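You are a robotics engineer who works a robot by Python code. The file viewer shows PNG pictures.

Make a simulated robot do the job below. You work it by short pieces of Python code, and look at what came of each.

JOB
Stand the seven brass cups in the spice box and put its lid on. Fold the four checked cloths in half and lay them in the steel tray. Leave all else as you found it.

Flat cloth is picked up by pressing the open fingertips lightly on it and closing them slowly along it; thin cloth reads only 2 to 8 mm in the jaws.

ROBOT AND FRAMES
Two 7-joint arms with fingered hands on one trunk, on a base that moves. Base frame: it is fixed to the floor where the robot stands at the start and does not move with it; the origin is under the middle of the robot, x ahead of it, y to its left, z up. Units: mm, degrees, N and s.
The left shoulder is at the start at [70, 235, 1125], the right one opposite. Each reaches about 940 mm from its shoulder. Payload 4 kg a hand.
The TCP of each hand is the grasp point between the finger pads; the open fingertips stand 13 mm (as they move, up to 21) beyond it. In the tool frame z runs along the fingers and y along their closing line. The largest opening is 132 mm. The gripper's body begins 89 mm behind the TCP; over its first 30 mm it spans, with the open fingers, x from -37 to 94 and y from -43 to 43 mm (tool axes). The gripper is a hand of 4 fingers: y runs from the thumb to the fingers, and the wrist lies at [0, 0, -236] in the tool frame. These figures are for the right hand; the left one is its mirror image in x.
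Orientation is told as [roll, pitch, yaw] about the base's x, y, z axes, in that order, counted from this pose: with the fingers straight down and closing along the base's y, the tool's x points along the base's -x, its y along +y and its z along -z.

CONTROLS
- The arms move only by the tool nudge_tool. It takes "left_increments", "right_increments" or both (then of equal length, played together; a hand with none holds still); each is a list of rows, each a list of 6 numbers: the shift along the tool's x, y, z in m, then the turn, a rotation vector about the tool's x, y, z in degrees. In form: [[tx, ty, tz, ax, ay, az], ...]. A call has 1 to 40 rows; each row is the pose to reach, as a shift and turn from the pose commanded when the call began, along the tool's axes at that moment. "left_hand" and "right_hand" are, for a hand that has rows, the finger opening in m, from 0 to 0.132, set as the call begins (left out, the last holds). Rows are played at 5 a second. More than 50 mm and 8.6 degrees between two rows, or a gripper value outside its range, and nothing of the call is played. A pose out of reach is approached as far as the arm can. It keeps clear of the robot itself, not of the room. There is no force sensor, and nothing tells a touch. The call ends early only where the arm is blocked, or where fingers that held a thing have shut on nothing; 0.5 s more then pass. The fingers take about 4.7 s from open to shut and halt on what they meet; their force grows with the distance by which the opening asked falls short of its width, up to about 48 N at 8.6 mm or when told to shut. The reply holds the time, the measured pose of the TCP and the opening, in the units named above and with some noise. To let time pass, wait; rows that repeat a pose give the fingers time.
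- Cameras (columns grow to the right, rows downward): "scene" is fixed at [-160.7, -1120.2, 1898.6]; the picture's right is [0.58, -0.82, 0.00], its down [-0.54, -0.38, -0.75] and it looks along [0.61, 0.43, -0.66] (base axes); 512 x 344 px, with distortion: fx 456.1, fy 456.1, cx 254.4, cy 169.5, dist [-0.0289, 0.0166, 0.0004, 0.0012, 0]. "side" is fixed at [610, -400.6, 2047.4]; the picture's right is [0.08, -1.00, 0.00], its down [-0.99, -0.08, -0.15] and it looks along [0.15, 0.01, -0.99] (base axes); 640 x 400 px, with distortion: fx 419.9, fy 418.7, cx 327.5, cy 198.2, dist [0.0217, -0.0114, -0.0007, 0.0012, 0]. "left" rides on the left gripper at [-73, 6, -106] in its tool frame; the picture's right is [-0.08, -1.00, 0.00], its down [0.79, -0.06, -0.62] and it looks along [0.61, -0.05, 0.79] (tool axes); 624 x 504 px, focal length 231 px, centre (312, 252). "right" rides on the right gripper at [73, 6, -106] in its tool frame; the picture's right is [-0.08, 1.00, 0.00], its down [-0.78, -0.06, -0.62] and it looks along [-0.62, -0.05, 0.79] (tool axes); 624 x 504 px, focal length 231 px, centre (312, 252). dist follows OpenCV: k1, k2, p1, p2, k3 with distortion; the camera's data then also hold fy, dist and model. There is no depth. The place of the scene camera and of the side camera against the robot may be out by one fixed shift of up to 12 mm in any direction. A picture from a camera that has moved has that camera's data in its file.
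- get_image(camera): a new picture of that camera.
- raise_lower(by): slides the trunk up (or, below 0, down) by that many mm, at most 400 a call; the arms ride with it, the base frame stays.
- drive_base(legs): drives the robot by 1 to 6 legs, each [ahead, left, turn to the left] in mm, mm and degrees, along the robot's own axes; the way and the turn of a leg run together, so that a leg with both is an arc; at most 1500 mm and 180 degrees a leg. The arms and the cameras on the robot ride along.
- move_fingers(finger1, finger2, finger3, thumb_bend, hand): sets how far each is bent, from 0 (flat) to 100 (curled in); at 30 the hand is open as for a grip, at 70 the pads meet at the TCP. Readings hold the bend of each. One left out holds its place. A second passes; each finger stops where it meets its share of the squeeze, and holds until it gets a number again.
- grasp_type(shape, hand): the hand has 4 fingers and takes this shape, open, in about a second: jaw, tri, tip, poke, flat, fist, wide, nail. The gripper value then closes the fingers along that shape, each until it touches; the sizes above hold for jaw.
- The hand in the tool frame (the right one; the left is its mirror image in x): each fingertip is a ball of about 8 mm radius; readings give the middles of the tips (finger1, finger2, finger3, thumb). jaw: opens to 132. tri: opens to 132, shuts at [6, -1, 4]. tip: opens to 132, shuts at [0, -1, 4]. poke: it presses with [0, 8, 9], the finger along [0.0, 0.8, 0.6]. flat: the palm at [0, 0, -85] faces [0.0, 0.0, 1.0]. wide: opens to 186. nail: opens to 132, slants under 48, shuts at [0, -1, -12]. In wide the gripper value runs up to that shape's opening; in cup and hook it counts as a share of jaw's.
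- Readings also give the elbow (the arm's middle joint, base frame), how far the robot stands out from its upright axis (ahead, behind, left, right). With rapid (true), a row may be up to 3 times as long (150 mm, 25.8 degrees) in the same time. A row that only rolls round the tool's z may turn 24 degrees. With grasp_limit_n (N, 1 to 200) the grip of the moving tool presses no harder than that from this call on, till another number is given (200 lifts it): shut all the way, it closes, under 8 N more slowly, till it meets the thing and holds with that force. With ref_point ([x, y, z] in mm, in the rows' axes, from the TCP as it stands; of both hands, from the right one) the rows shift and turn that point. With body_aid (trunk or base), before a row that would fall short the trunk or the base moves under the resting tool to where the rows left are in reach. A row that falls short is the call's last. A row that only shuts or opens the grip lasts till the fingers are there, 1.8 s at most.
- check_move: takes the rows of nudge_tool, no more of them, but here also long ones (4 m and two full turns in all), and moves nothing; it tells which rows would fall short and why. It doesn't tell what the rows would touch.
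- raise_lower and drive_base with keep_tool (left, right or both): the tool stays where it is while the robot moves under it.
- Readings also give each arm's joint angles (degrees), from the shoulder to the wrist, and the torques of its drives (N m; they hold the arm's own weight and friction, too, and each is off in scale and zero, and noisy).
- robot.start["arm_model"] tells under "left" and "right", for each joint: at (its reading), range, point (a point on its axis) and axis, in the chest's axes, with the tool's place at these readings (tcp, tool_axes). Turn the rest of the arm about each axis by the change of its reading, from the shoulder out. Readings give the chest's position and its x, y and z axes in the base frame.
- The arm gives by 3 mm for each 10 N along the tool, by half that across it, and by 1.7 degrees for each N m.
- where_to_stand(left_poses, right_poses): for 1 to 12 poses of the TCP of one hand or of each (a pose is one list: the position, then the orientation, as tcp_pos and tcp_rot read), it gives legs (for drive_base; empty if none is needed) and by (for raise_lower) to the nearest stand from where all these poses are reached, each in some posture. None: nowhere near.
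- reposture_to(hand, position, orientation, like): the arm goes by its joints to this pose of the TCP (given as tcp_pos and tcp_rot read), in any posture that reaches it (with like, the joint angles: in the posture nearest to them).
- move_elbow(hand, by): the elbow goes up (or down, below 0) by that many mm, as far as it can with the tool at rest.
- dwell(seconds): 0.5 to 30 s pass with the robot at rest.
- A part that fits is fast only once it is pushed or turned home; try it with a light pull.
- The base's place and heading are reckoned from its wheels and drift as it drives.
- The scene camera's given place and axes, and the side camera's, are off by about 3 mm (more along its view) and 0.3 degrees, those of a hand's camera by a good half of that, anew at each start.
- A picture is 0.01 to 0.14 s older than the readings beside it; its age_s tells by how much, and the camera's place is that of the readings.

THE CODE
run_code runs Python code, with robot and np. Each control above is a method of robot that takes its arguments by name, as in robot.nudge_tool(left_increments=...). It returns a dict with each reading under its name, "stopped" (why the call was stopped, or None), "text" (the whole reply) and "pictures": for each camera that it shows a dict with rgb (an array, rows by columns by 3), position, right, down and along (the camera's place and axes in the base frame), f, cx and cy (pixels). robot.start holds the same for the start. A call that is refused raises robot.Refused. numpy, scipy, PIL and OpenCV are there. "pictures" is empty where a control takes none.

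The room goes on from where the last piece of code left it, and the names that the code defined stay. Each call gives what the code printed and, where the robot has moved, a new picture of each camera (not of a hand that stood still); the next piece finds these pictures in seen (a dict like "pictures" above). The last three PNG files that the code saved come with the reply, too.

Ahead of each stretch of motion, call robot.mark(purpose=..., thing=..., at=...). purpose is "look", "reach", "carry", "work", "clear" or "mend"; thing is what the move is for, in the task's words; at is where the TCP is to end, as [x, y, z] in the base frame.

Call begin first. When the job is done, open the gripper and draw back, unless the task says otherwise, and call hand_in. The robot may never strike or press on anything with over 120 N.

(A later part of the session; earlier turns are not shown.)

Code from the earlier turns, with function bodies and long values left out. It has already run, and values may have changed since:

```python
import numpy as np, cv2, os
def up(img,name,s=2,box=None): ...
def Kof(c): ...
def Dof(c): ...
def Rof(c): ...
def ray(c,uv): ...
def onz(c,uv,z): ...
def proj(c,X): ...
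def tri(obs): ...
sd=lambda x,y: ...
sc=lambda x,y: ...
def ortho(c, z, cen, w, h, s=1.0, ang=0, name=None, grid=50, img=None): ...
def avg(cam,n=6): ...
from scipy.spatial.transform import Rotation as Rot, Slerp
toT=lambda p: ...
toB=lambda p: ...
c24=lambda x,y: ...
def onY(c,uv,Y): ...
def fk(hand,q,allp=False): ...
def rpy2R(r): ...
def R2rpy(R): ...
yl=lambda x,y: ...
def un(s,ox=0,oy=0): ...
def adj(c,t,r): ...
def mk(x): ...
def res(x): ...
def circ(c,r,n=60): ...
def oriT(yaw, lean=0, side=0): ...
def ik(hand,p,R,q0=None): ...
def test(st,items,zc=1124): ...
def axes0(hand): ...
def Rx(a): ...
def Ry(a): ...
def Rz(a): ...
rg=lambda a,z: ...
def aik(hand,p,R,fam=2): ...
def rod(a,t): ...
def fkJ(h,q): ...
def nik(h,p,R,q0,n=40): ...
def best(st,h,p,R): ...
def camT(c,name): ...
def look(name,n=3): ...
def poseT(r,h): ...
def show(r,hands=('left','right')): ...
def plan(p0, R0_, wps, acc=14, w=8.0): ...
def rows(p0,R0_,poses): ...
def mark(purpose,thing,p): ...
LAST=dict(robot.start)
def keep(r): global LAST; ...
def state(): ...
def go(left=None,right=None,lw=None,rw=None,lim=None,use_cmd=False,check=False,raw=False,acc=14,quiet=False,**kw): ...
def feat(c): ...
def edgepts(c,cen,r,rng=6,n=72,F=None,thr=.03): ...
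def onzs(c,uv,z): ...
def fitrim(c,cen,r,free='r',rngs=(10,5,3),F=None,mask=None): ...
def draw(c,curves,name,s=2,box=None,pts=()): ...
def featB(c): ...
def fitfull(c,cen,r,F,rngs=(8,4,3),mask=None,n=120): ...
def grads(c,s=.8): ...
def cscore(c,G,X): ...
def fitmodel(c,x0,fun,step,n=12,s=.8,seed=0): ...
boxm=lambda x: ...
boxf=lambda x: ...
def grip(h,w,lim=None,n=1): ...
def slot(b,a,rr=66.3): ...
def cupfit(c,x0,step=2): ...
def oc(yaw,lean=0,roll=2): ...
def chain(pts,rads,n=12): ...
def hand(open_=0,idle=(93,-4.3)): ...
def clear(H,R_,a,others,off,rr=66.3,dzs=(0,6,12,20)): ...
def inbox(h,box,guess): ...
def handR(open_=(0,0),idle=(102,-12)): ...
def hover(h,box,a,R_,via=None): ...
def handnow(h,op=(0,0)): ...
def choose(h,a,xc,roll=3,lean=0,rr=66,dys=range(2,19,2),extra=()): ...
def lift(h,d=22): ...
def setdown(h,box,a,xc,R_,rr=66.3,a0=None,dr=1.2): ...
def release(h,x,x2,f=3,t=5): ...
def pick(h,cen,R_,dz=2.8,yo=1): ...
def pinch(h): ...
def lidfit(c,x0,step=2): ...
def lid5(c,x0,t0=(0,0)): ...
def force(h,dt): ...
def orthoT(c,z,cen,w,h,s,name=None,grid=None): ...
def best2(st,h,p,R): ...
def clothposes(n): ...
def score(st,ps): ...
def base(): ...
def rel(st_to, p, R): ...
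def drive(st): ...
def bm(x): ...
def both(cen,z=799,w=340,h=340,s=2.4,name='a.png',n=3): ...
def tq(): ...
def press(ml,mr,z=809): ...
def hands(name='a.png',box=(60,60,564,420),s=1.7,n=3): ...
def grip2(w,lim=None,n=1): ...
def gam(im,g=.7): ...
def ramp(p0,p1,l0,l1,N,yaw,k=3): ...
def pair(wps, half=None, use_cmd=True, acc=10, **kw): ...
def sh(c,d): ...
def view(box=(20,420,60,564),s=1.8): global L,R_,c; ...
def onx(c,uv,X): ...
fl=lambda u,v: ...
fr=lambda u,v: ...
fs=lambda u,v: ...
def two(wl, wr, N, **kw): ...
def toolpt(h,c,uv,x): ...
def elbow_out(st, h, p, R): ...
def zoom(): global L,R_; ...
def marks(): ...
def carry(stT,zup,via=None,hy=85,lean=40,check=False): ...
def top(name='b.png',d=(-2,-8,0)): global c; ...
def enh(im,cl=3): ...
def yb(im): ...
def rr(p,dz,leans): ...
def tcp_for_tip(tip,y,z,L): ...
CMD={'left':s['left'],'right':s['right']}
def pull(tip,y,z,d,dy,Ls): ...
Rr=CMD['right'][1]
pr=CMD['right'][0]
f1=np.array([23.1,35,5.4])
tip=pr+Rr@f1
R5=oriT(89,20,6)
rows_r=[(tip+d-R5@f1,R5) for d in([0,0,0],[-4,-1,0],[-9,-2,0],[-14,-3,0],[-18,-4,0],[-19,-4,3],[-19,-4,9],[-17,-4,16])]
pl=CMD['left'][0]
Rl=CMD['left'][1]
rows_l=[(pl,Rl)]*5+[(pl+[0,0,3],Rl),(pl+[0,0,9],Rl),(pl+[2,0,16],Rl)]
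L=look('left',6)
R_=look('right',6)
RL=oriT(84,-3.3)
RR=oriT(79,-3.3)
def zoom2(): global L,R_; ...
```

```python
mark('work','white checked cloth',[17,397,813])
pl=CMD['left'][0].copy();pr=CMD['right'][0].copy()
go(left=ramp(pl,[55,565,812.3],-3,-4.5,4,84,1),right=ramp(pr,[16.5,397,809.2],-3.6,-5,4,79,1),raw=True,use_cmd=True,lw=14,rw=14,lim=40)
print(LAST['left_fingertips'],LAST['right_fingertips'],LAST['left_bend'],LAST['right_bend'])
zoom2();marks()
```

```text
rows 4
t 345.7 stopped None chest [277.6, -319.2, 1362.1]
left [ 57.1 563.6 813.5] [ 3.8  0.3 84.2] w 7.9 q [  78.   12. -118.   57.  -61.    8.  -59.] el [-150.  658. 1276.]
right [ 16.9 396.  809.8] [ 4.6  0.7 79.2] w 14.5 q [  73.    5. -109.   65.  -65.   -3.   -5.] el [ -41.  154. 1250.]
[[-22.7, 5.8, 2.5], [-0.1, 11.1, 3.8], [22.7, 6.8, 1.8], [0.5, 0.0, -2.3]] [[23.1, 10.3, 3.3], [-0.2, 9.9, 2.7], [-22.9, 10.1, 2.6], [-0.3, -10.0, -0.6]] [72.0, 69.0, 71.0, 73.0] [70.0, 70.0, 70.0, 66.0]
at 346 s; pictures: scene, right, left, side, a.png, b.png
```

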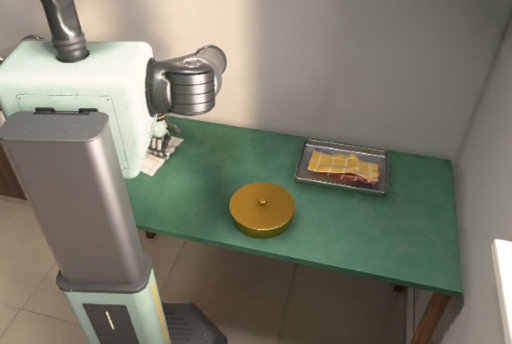

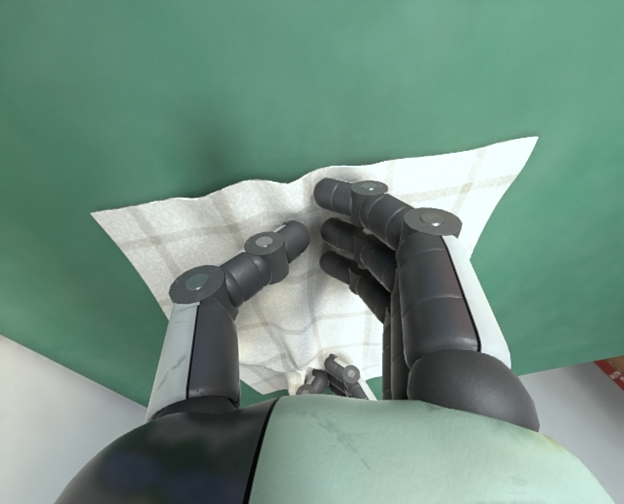

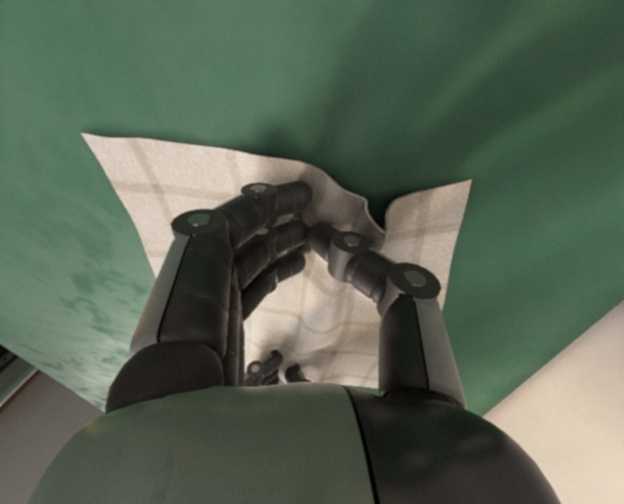

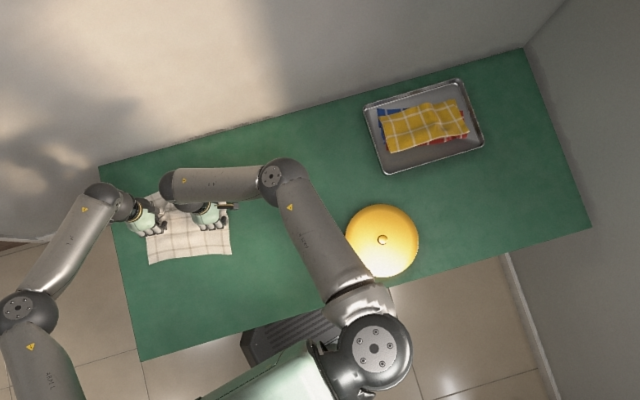

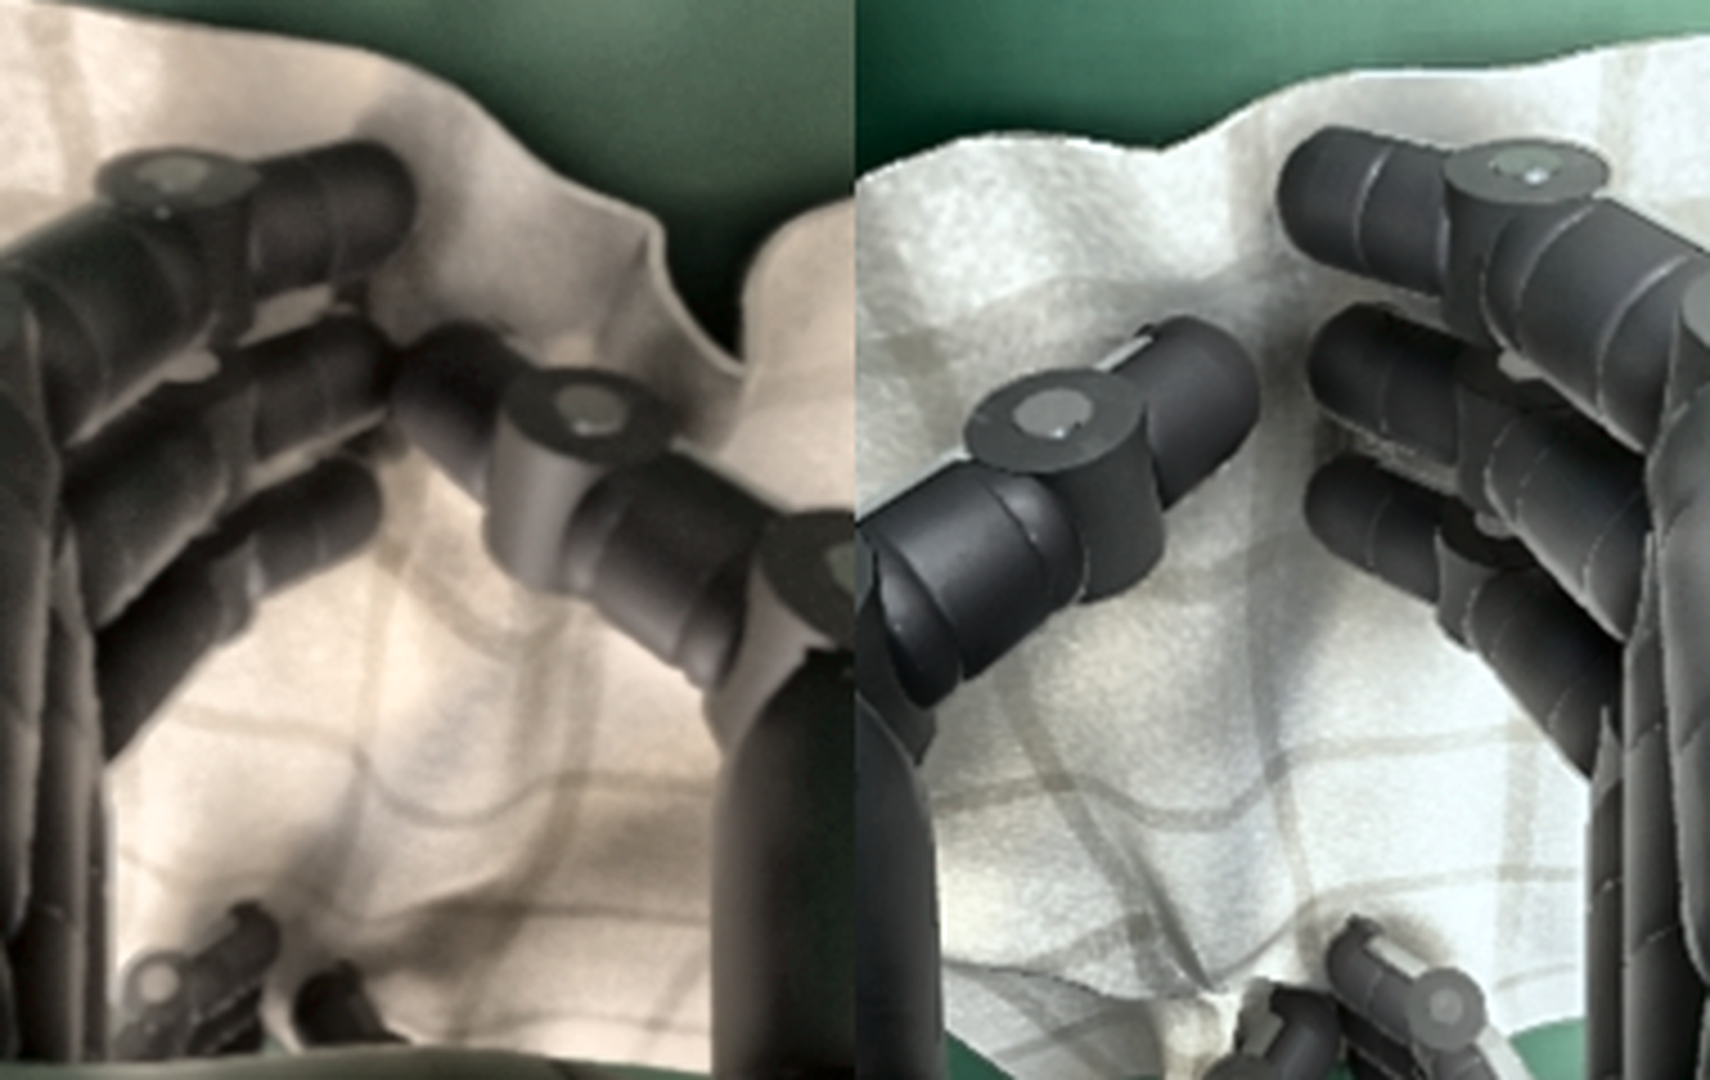

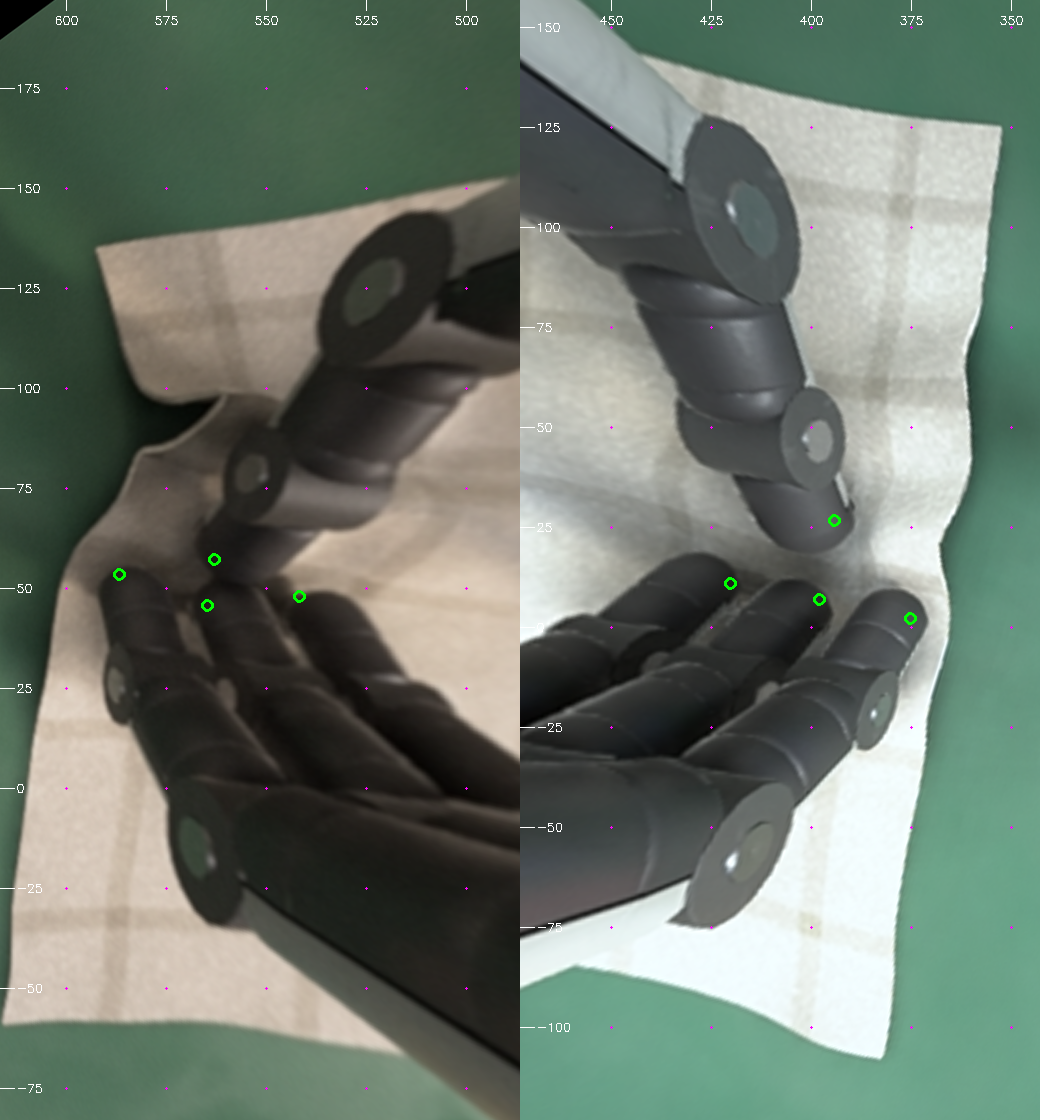

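```python
mark('mend','white checked cloth',[10,397,845])
pl=CMD['left'][0].copy();pr=CMD['right'][0].copy()
dz=[7,15,23,29,33,35,36,36]
go(left=[(pl+[-d*.25,0,d],oriT(84,-4.5+d*.2)) for d in dz],right=[(pr+[-d*.2,0,d],oriT(79,-5+d*.2)) for d in dz],raw=True,use_cmd=True,lw=70,rw=70,lim=15)
print(LAST['left_fingertips'],LAST['right_fingertips'])
L=look('left',6);R_=look('right',6)
up(np.hstack([enh(L['rgb'][110:400,130:500],2),enh(R_['rgb'][110:400,124:494],2)]),'a.png',2.5)
both((40,480),z=800,w=340,h=340,s=2.4,name='b.png')
```

```text
rows 8
t 348.4 stopped None chest [277.9, -318.6, 1361.5]
left [ 46.7 564.3 846.5] [-3.2 -0.6 84.1] w 70.3 q [  83.   21. -117.   77.  -57.   -3.  -51.] el [-167.  711. 1306.]
right [  9.4 397.1 845.3] [-2.5 -0.8 79.2] w 69.3 q [  77.    8. -109.   80.  -67.  -12.    5.] el [ -30.  135. 1273.]
[[-23.3, 44.5, 6.1], [0.9, 42.5, 4.7], [22.8, 43.1, 4.8], [0.3, -44.5, 2.8]] [[22.7, 42.6, 5.7], [0.6, 41.8, 5.0], [-23.1, 42.4, 6.2], [0.8, -44.1, 4.6]]
at 348 s; pictures: scene, right, left, side, a.png, b.png
```

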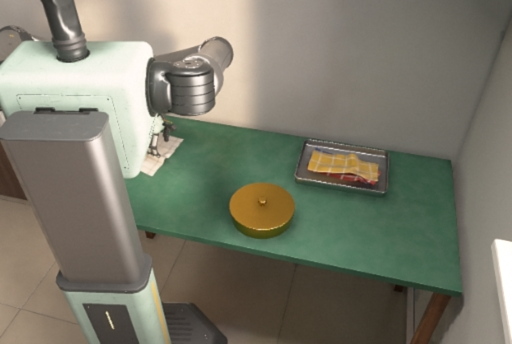

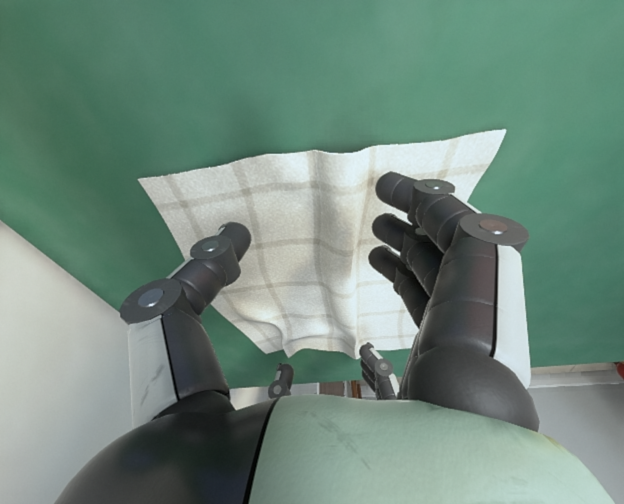

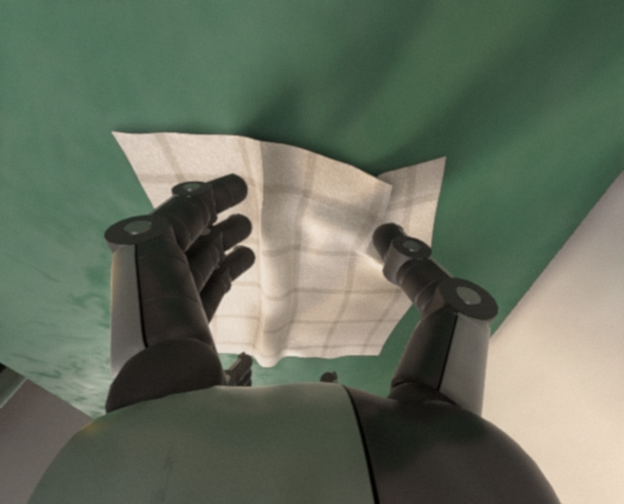

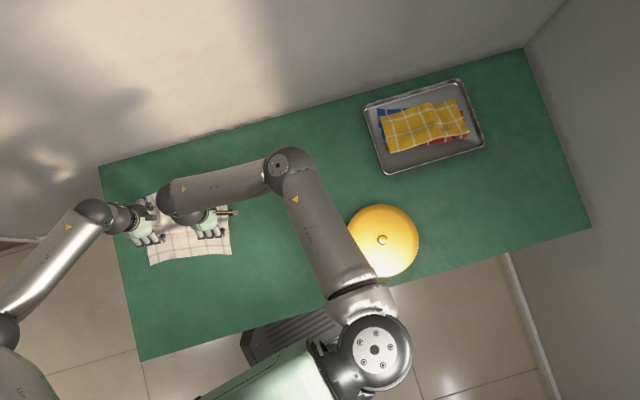

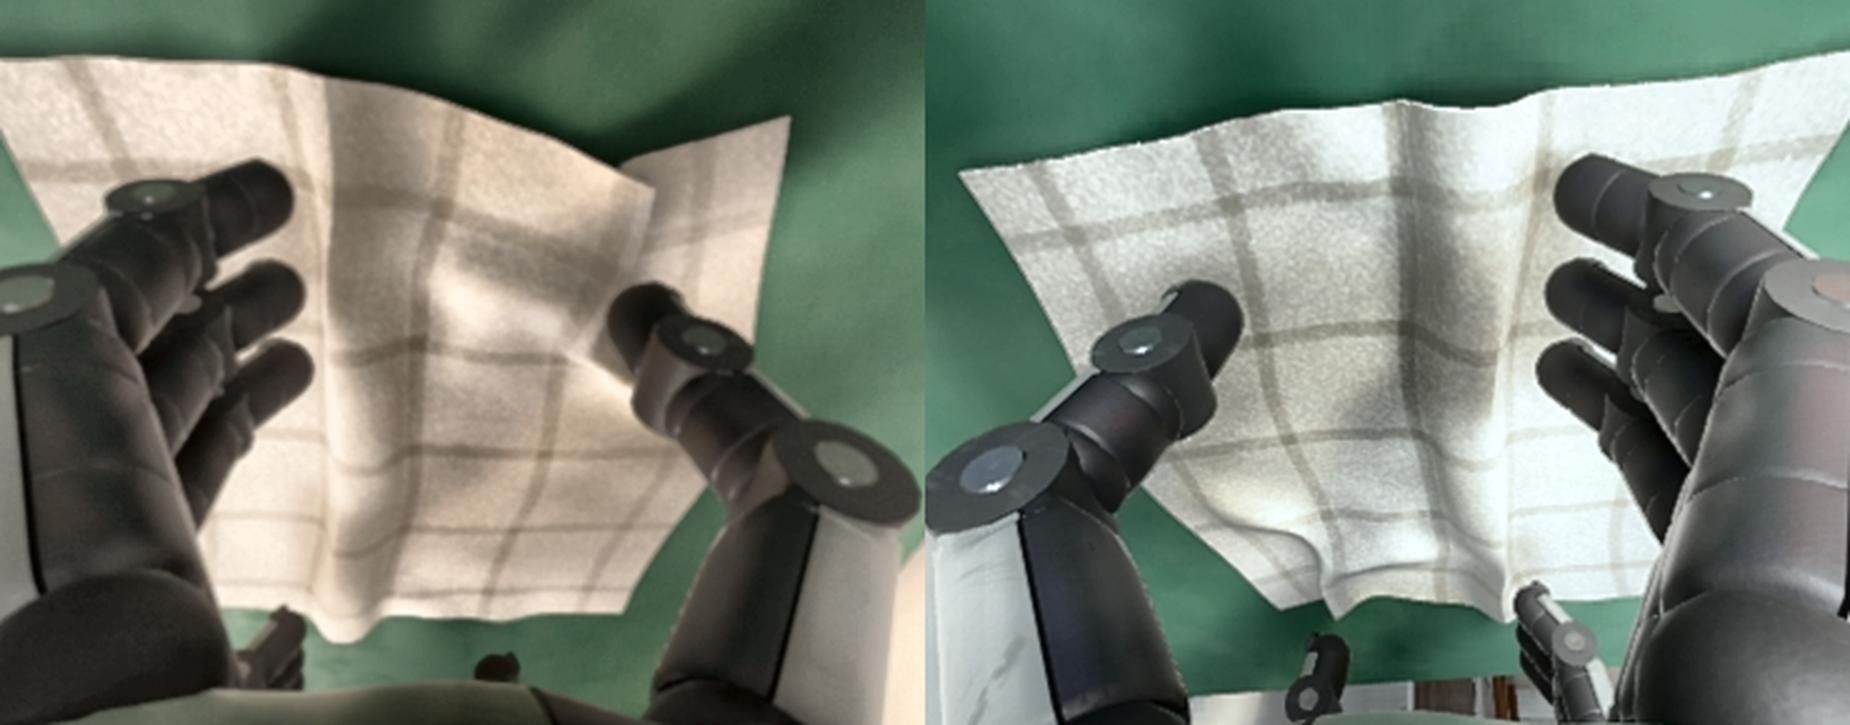

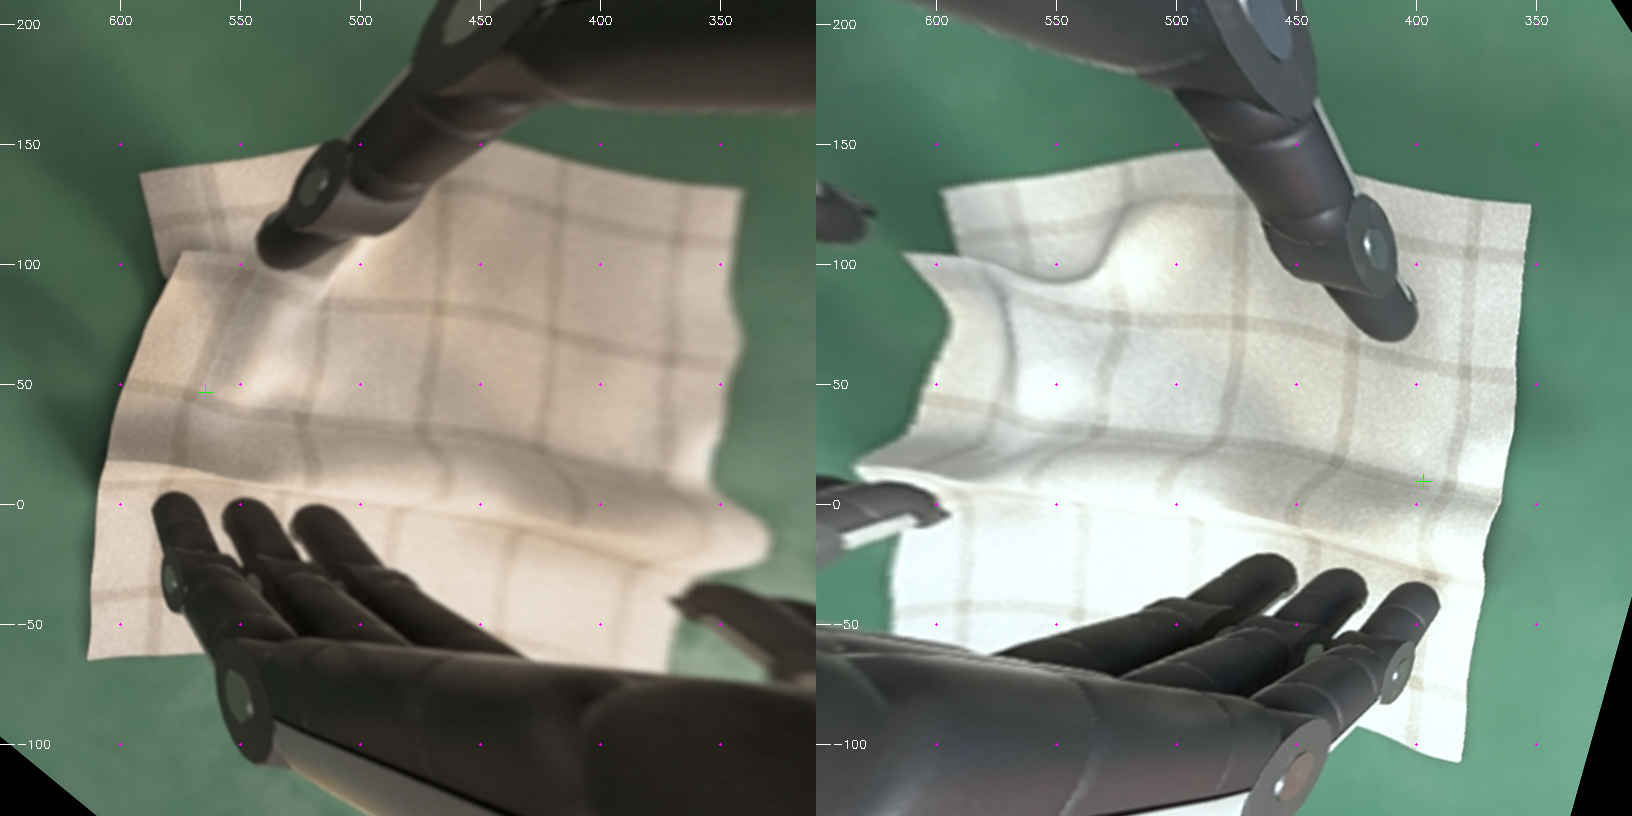

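```python
mark('mend','white checked cloth',[-70,412,830])
def pullpath(p0,R0_,tip,yaw,d,L_=15,y=38,z=5):
    R=oriT(yaw,L_);f=np.array([0,y,z]);T=lambda q:np.array(q,float)-R@f
    u=-np.array([np.sin(np.radians(yaw)),-np.cos(np.radians(yaw)),0]);tip=np.array(tip,float)
    sl=Slerp([0,1],Rot.from_matrix([R0_,R]));out=[]
    a=T(tip+[0,0,14])
    for k in(.15,.42,.72,.93): out.append((p0+(a-p0)*k,sl(k).as_matrix()))
    out+= [(T(tip+[0,0,7]),R),(T(tip),R)]
    N=9;t=np.arange(1,N+1)/N
    for k in .6*t+.4*(3*t**2-2*t**3): out.append((T(tip+u*d*k),R))
    for dz in(4,11,18): out.append((T(tip+u*d+[0,0,dz]),R))
    return out
go(left=pullpath(*CMD['left'],[-42,577,808.2],88,64),right=pullpath(*CMD['right'],[-75,411,805.5],76,32),raw=True,use_cmd=True,lw=60,rw=60)
print(LAST['left_fingertips'],LAST['right_fingertips'])
L=look('left',6);R_=look('right',6)
up(np.hstack([enh(L['rgb'][110:400,160:560],2),enh(R_['rgb'][110:400,64:464],2)]),'a.png',2.3)
both((0,485),z=800,w=340,h=340,s=2.4,name='b.png')
```

```text
rows 18
t 352.4 stopped None chest [276.5, -318.8, 1360.9]
left [-71.6 577.3 838.2] [-15.5  -0.8  88.2] w 62.0 q [  80.   41. -122.  111.  -46.  -32.  -43.] el [-245.  802. 1298.]
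right [-72.9 409.5 837.3] [-14.7  -3.9  76.7] w 61.1 q [  73.    2. -113.   95.  -72.  -34.   31.] el [ -45.  168. 1250.]
[[-23.3, 39.1, 5.0], [0.2, 38.7, 5.3], [23.4, 41.3, 4.8], [0.3, -39.2, 3.2]] [[23.0, 42.4, 4.9], [0.4, 38.1, 4.9], [-23.5, 37.9, 5.7], [0.2, -38.6, 3.8]]
at 352 s; pictures: scene, right, left, side, a.png, b.png
```

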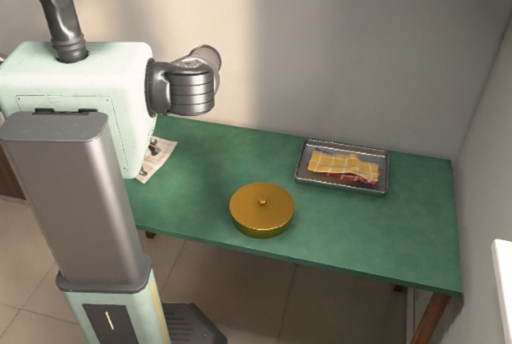

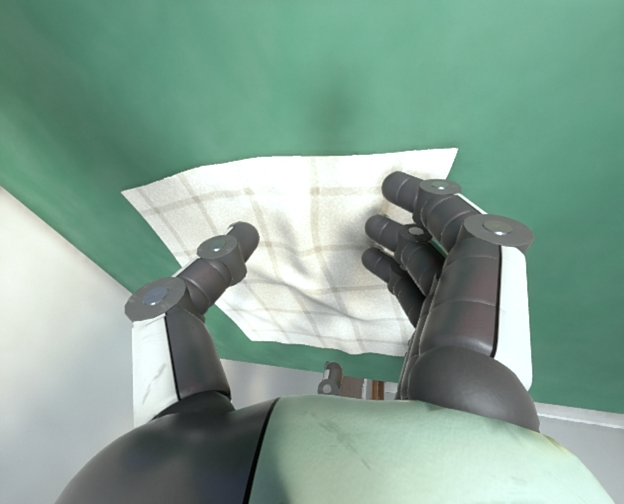

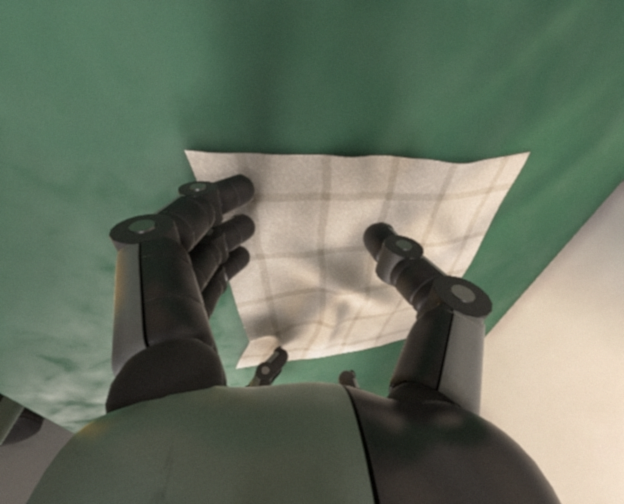

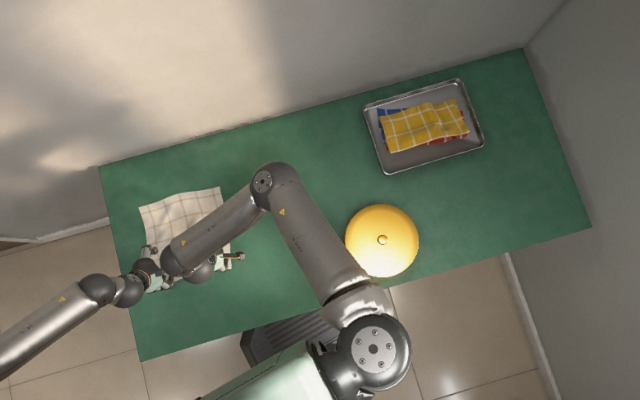

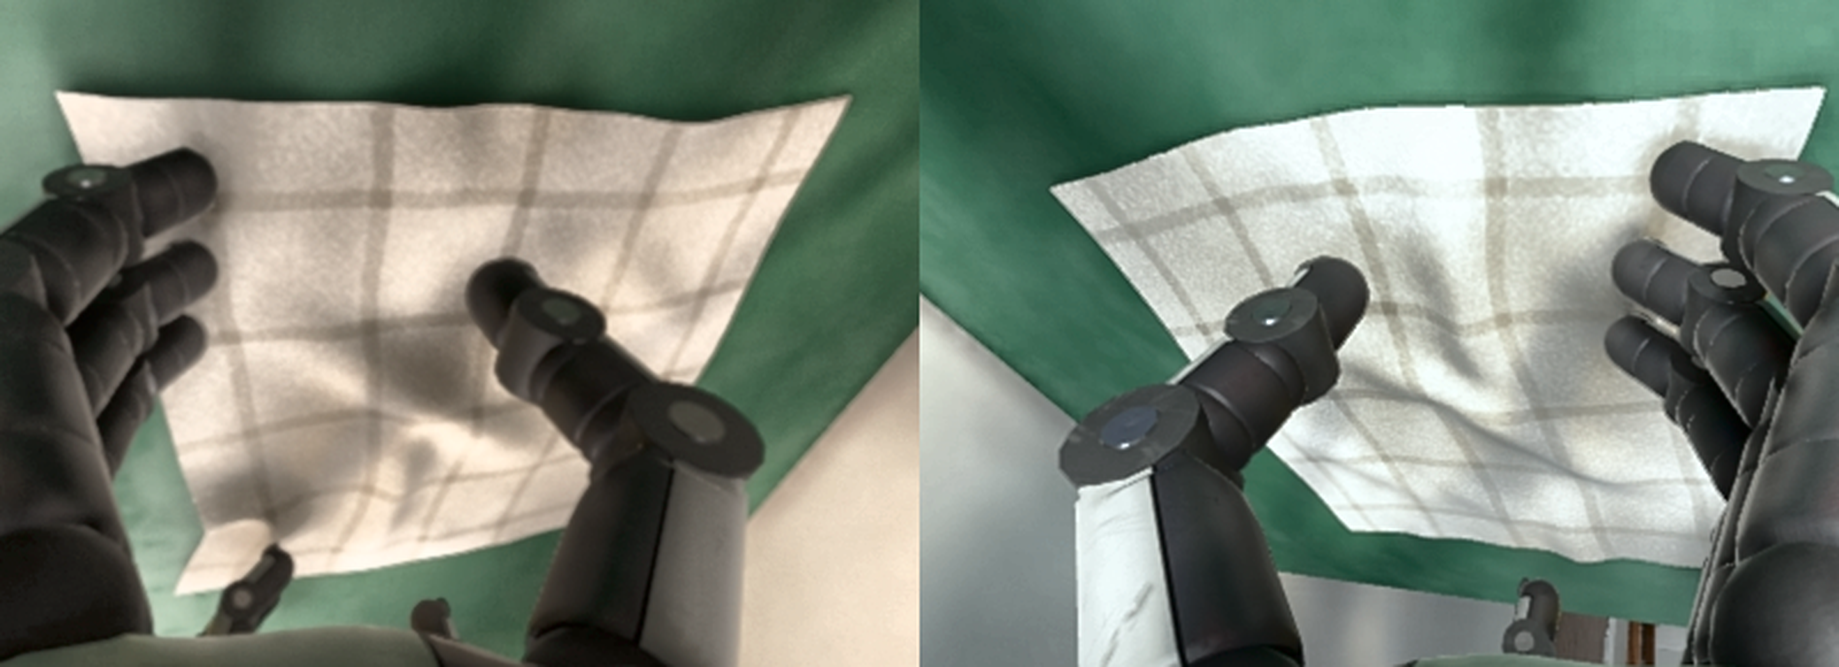

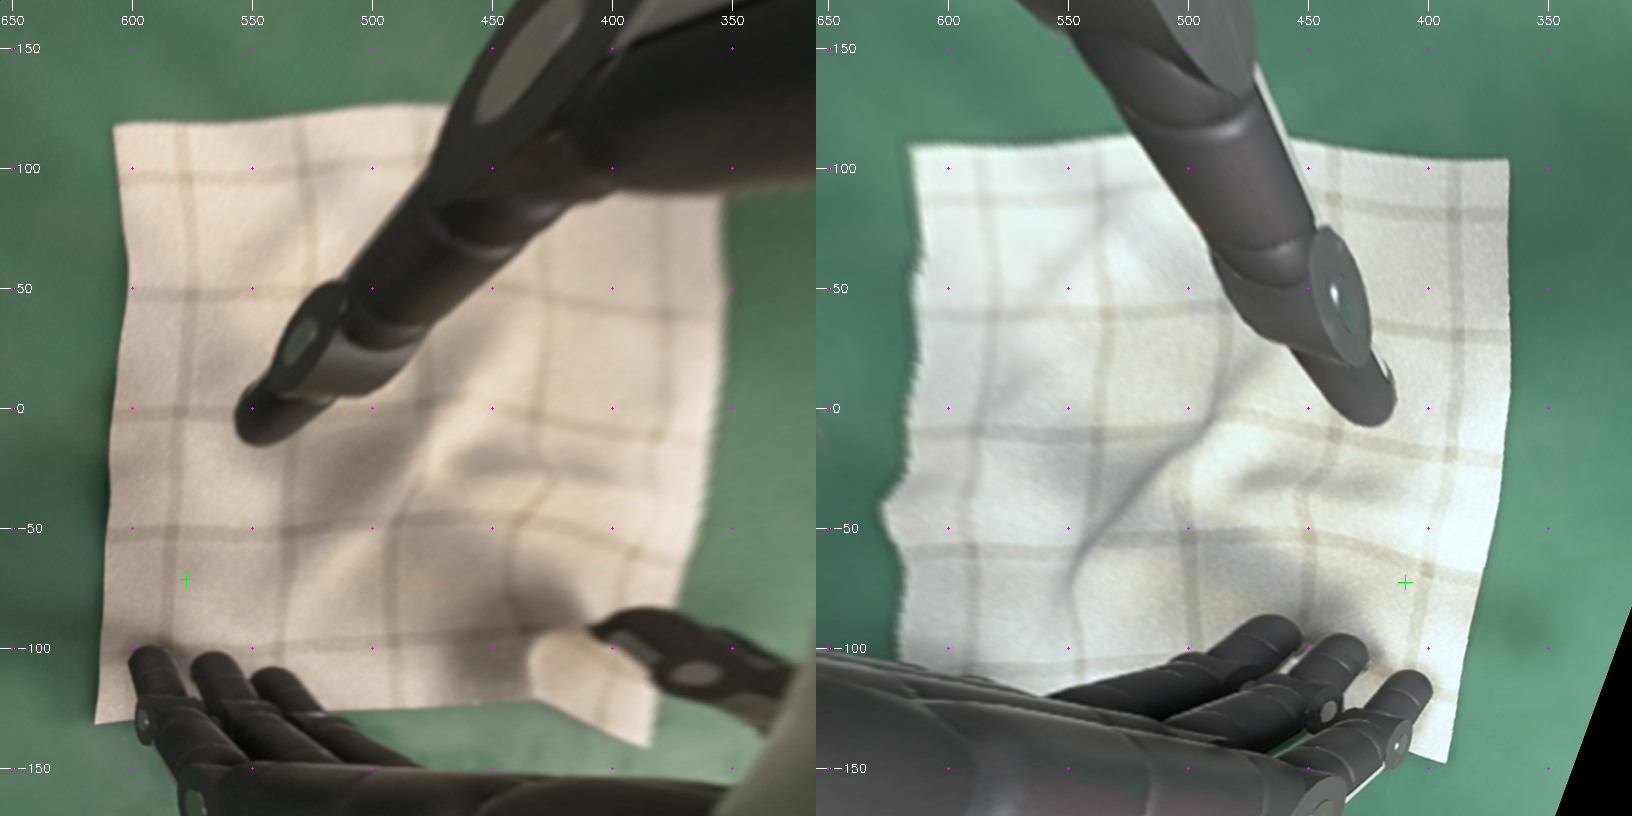

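```python
mark('reach','white checked cloth',[-19,404,812])
RL=oriT(88,-1.7);RR=oriT(83,-1.7)
two([([-35,574,840],oriT(88,7)),([-8,572,834],RL),([-6,572,821],RL),([-6,572,810.8],RL)],[([-42,406,838],oriT(80,7)),([-21,404,831],RR),([-19,404,818],RR),([-19,404,807.7],RR)],11)
print(LAST['left_fingertips'],LAST['right_fingertips'],LAST['left_bend'],LAST['right_bend'])
marks()
```

```text
rows 11
t 355.1 stopped None chest [274.5, -321.1, 1361.7]
left [ -4.8 571.4 815.8] [ 0.5 -0.1 88. ] w 59.7 q [  79.   24. -118.   80.  -57.   -4.  -48.] el [-180.  724. 1286.]
right [-19.8 403.8 812.2] [ 1.  -0.1 83.1] w 60.1 q [  73.    6. -110.   75.  -65.  -10.   -0.] el [ -40.  150. 1249.]
[[-23.3, 39.1, 5.0], [0.2, 38.7, 5.3], [23.1, 38.6, 5.3], [0.3, -39.2, 3.2]] [[23.5, 38.1, 5.3], [0.4, 38.1, 4.9], [-23.5, 37.9, 5.7], [-0.4, -40.6, 3.0]] [51.0, 51.0, 51.0, 52.0] [52.0, 52.0, 52.0, 51.0]
at 355 s; pictures: scene, right, left, side, b.png
```

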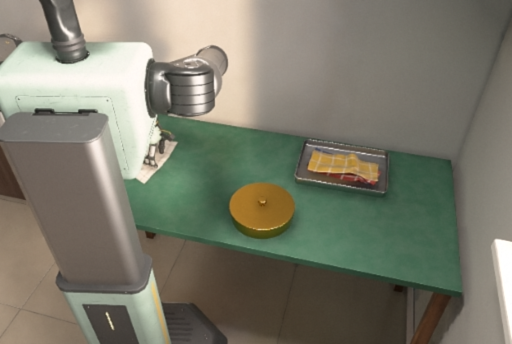

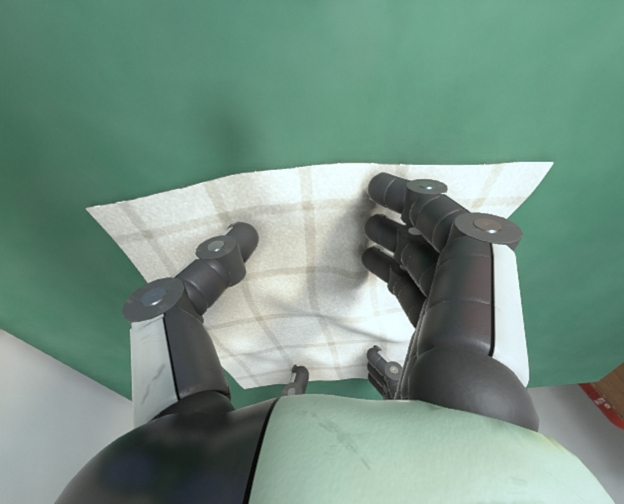

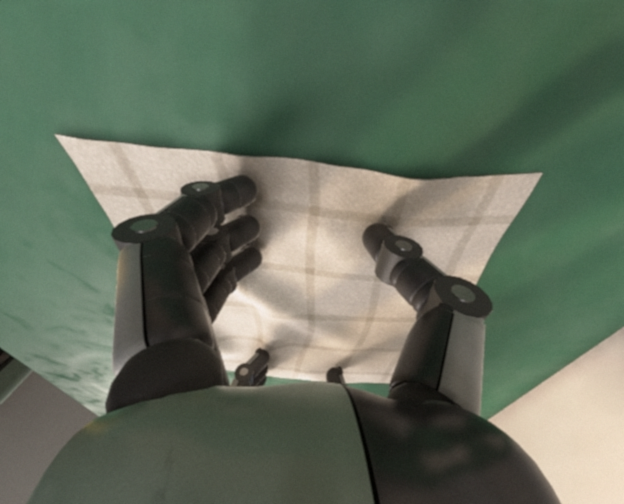

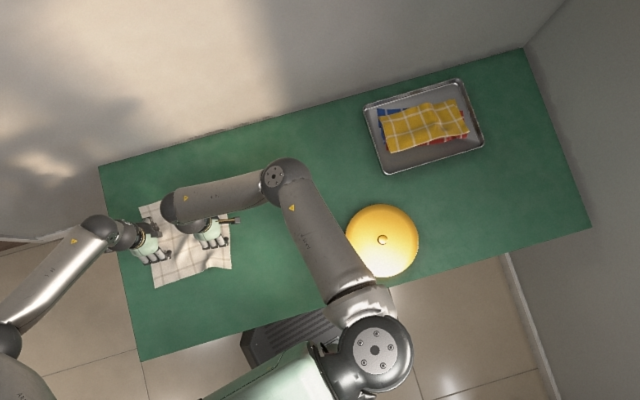

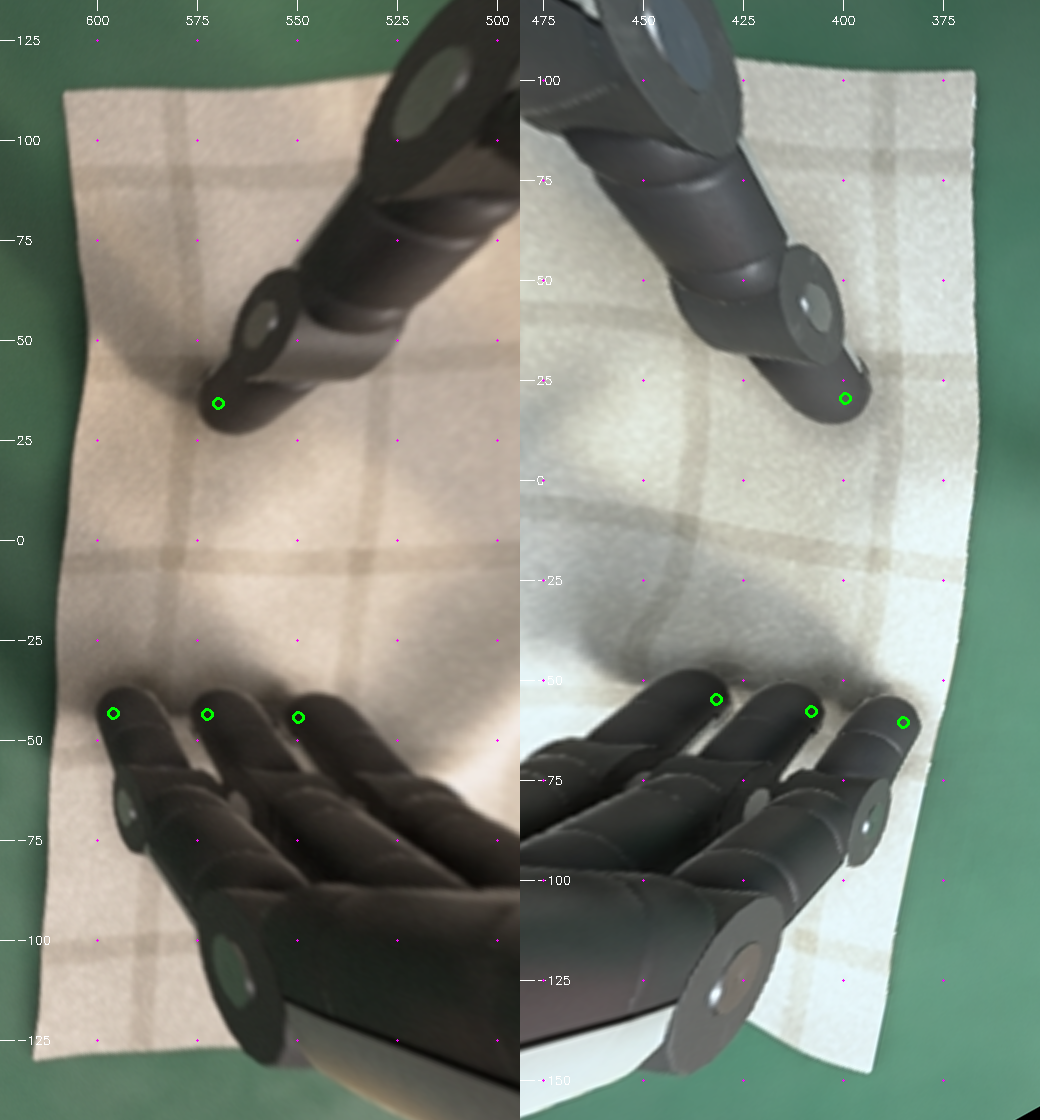

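```python
mark('work','white checked cloth',[-19,404,812])
pl=CMD['left'][0].copy();pr=CMD['right'][0].copy()
go(left=ramp(pl,[-5.5,572,812.0],-2.3,-3.5,9,88,1),right=ramp(pr,[-19.5,404,808.7],-2.1,-3.4,9,83,1),raw=True,use_cmd=True,lw=30,rw=30,lim=7.5)
print(LAST['left_fingertips'],LAST['right_fingertips'],LAST['left_bend'],LAST['right_bend'])
zoom2();marks()
```

```text
rows 9
t 357.5 stopped None chest [277.7, -319.2, 1361.3]
left [  1.5 570.5 815.6] [ 1.7  0.  88.2] w 32.0 q [  79.   23. -117.   78.  -58.   -3.  -48.] el [-176.  719. 1286.]
right [-14.5 403.5 812.4] [ 1.8  0.  83. ] w 37.0 q [  73.    6. -110.   75.  -65.   -9.   -1.] el [ -40.  149. 1250.]
[[-23.5, 20.6, 5.3], [-0.6, 19.7, 3.7], [22.8, 20.5, 4.6], [-0.2, -26.5, 2.8]] [[23.5, 24.1, 3.3], [-0.4, 20.6, 3.8], [-22.9, 21.4, 4.1], [-0.4, -29.1, 3.2]] [62.0, 63.0, 62.0, 60.0] [60.0, 62.0, 63.0, 57.0]
at 357 s; pictures: scene, right, left, side, a.png, b.png
```

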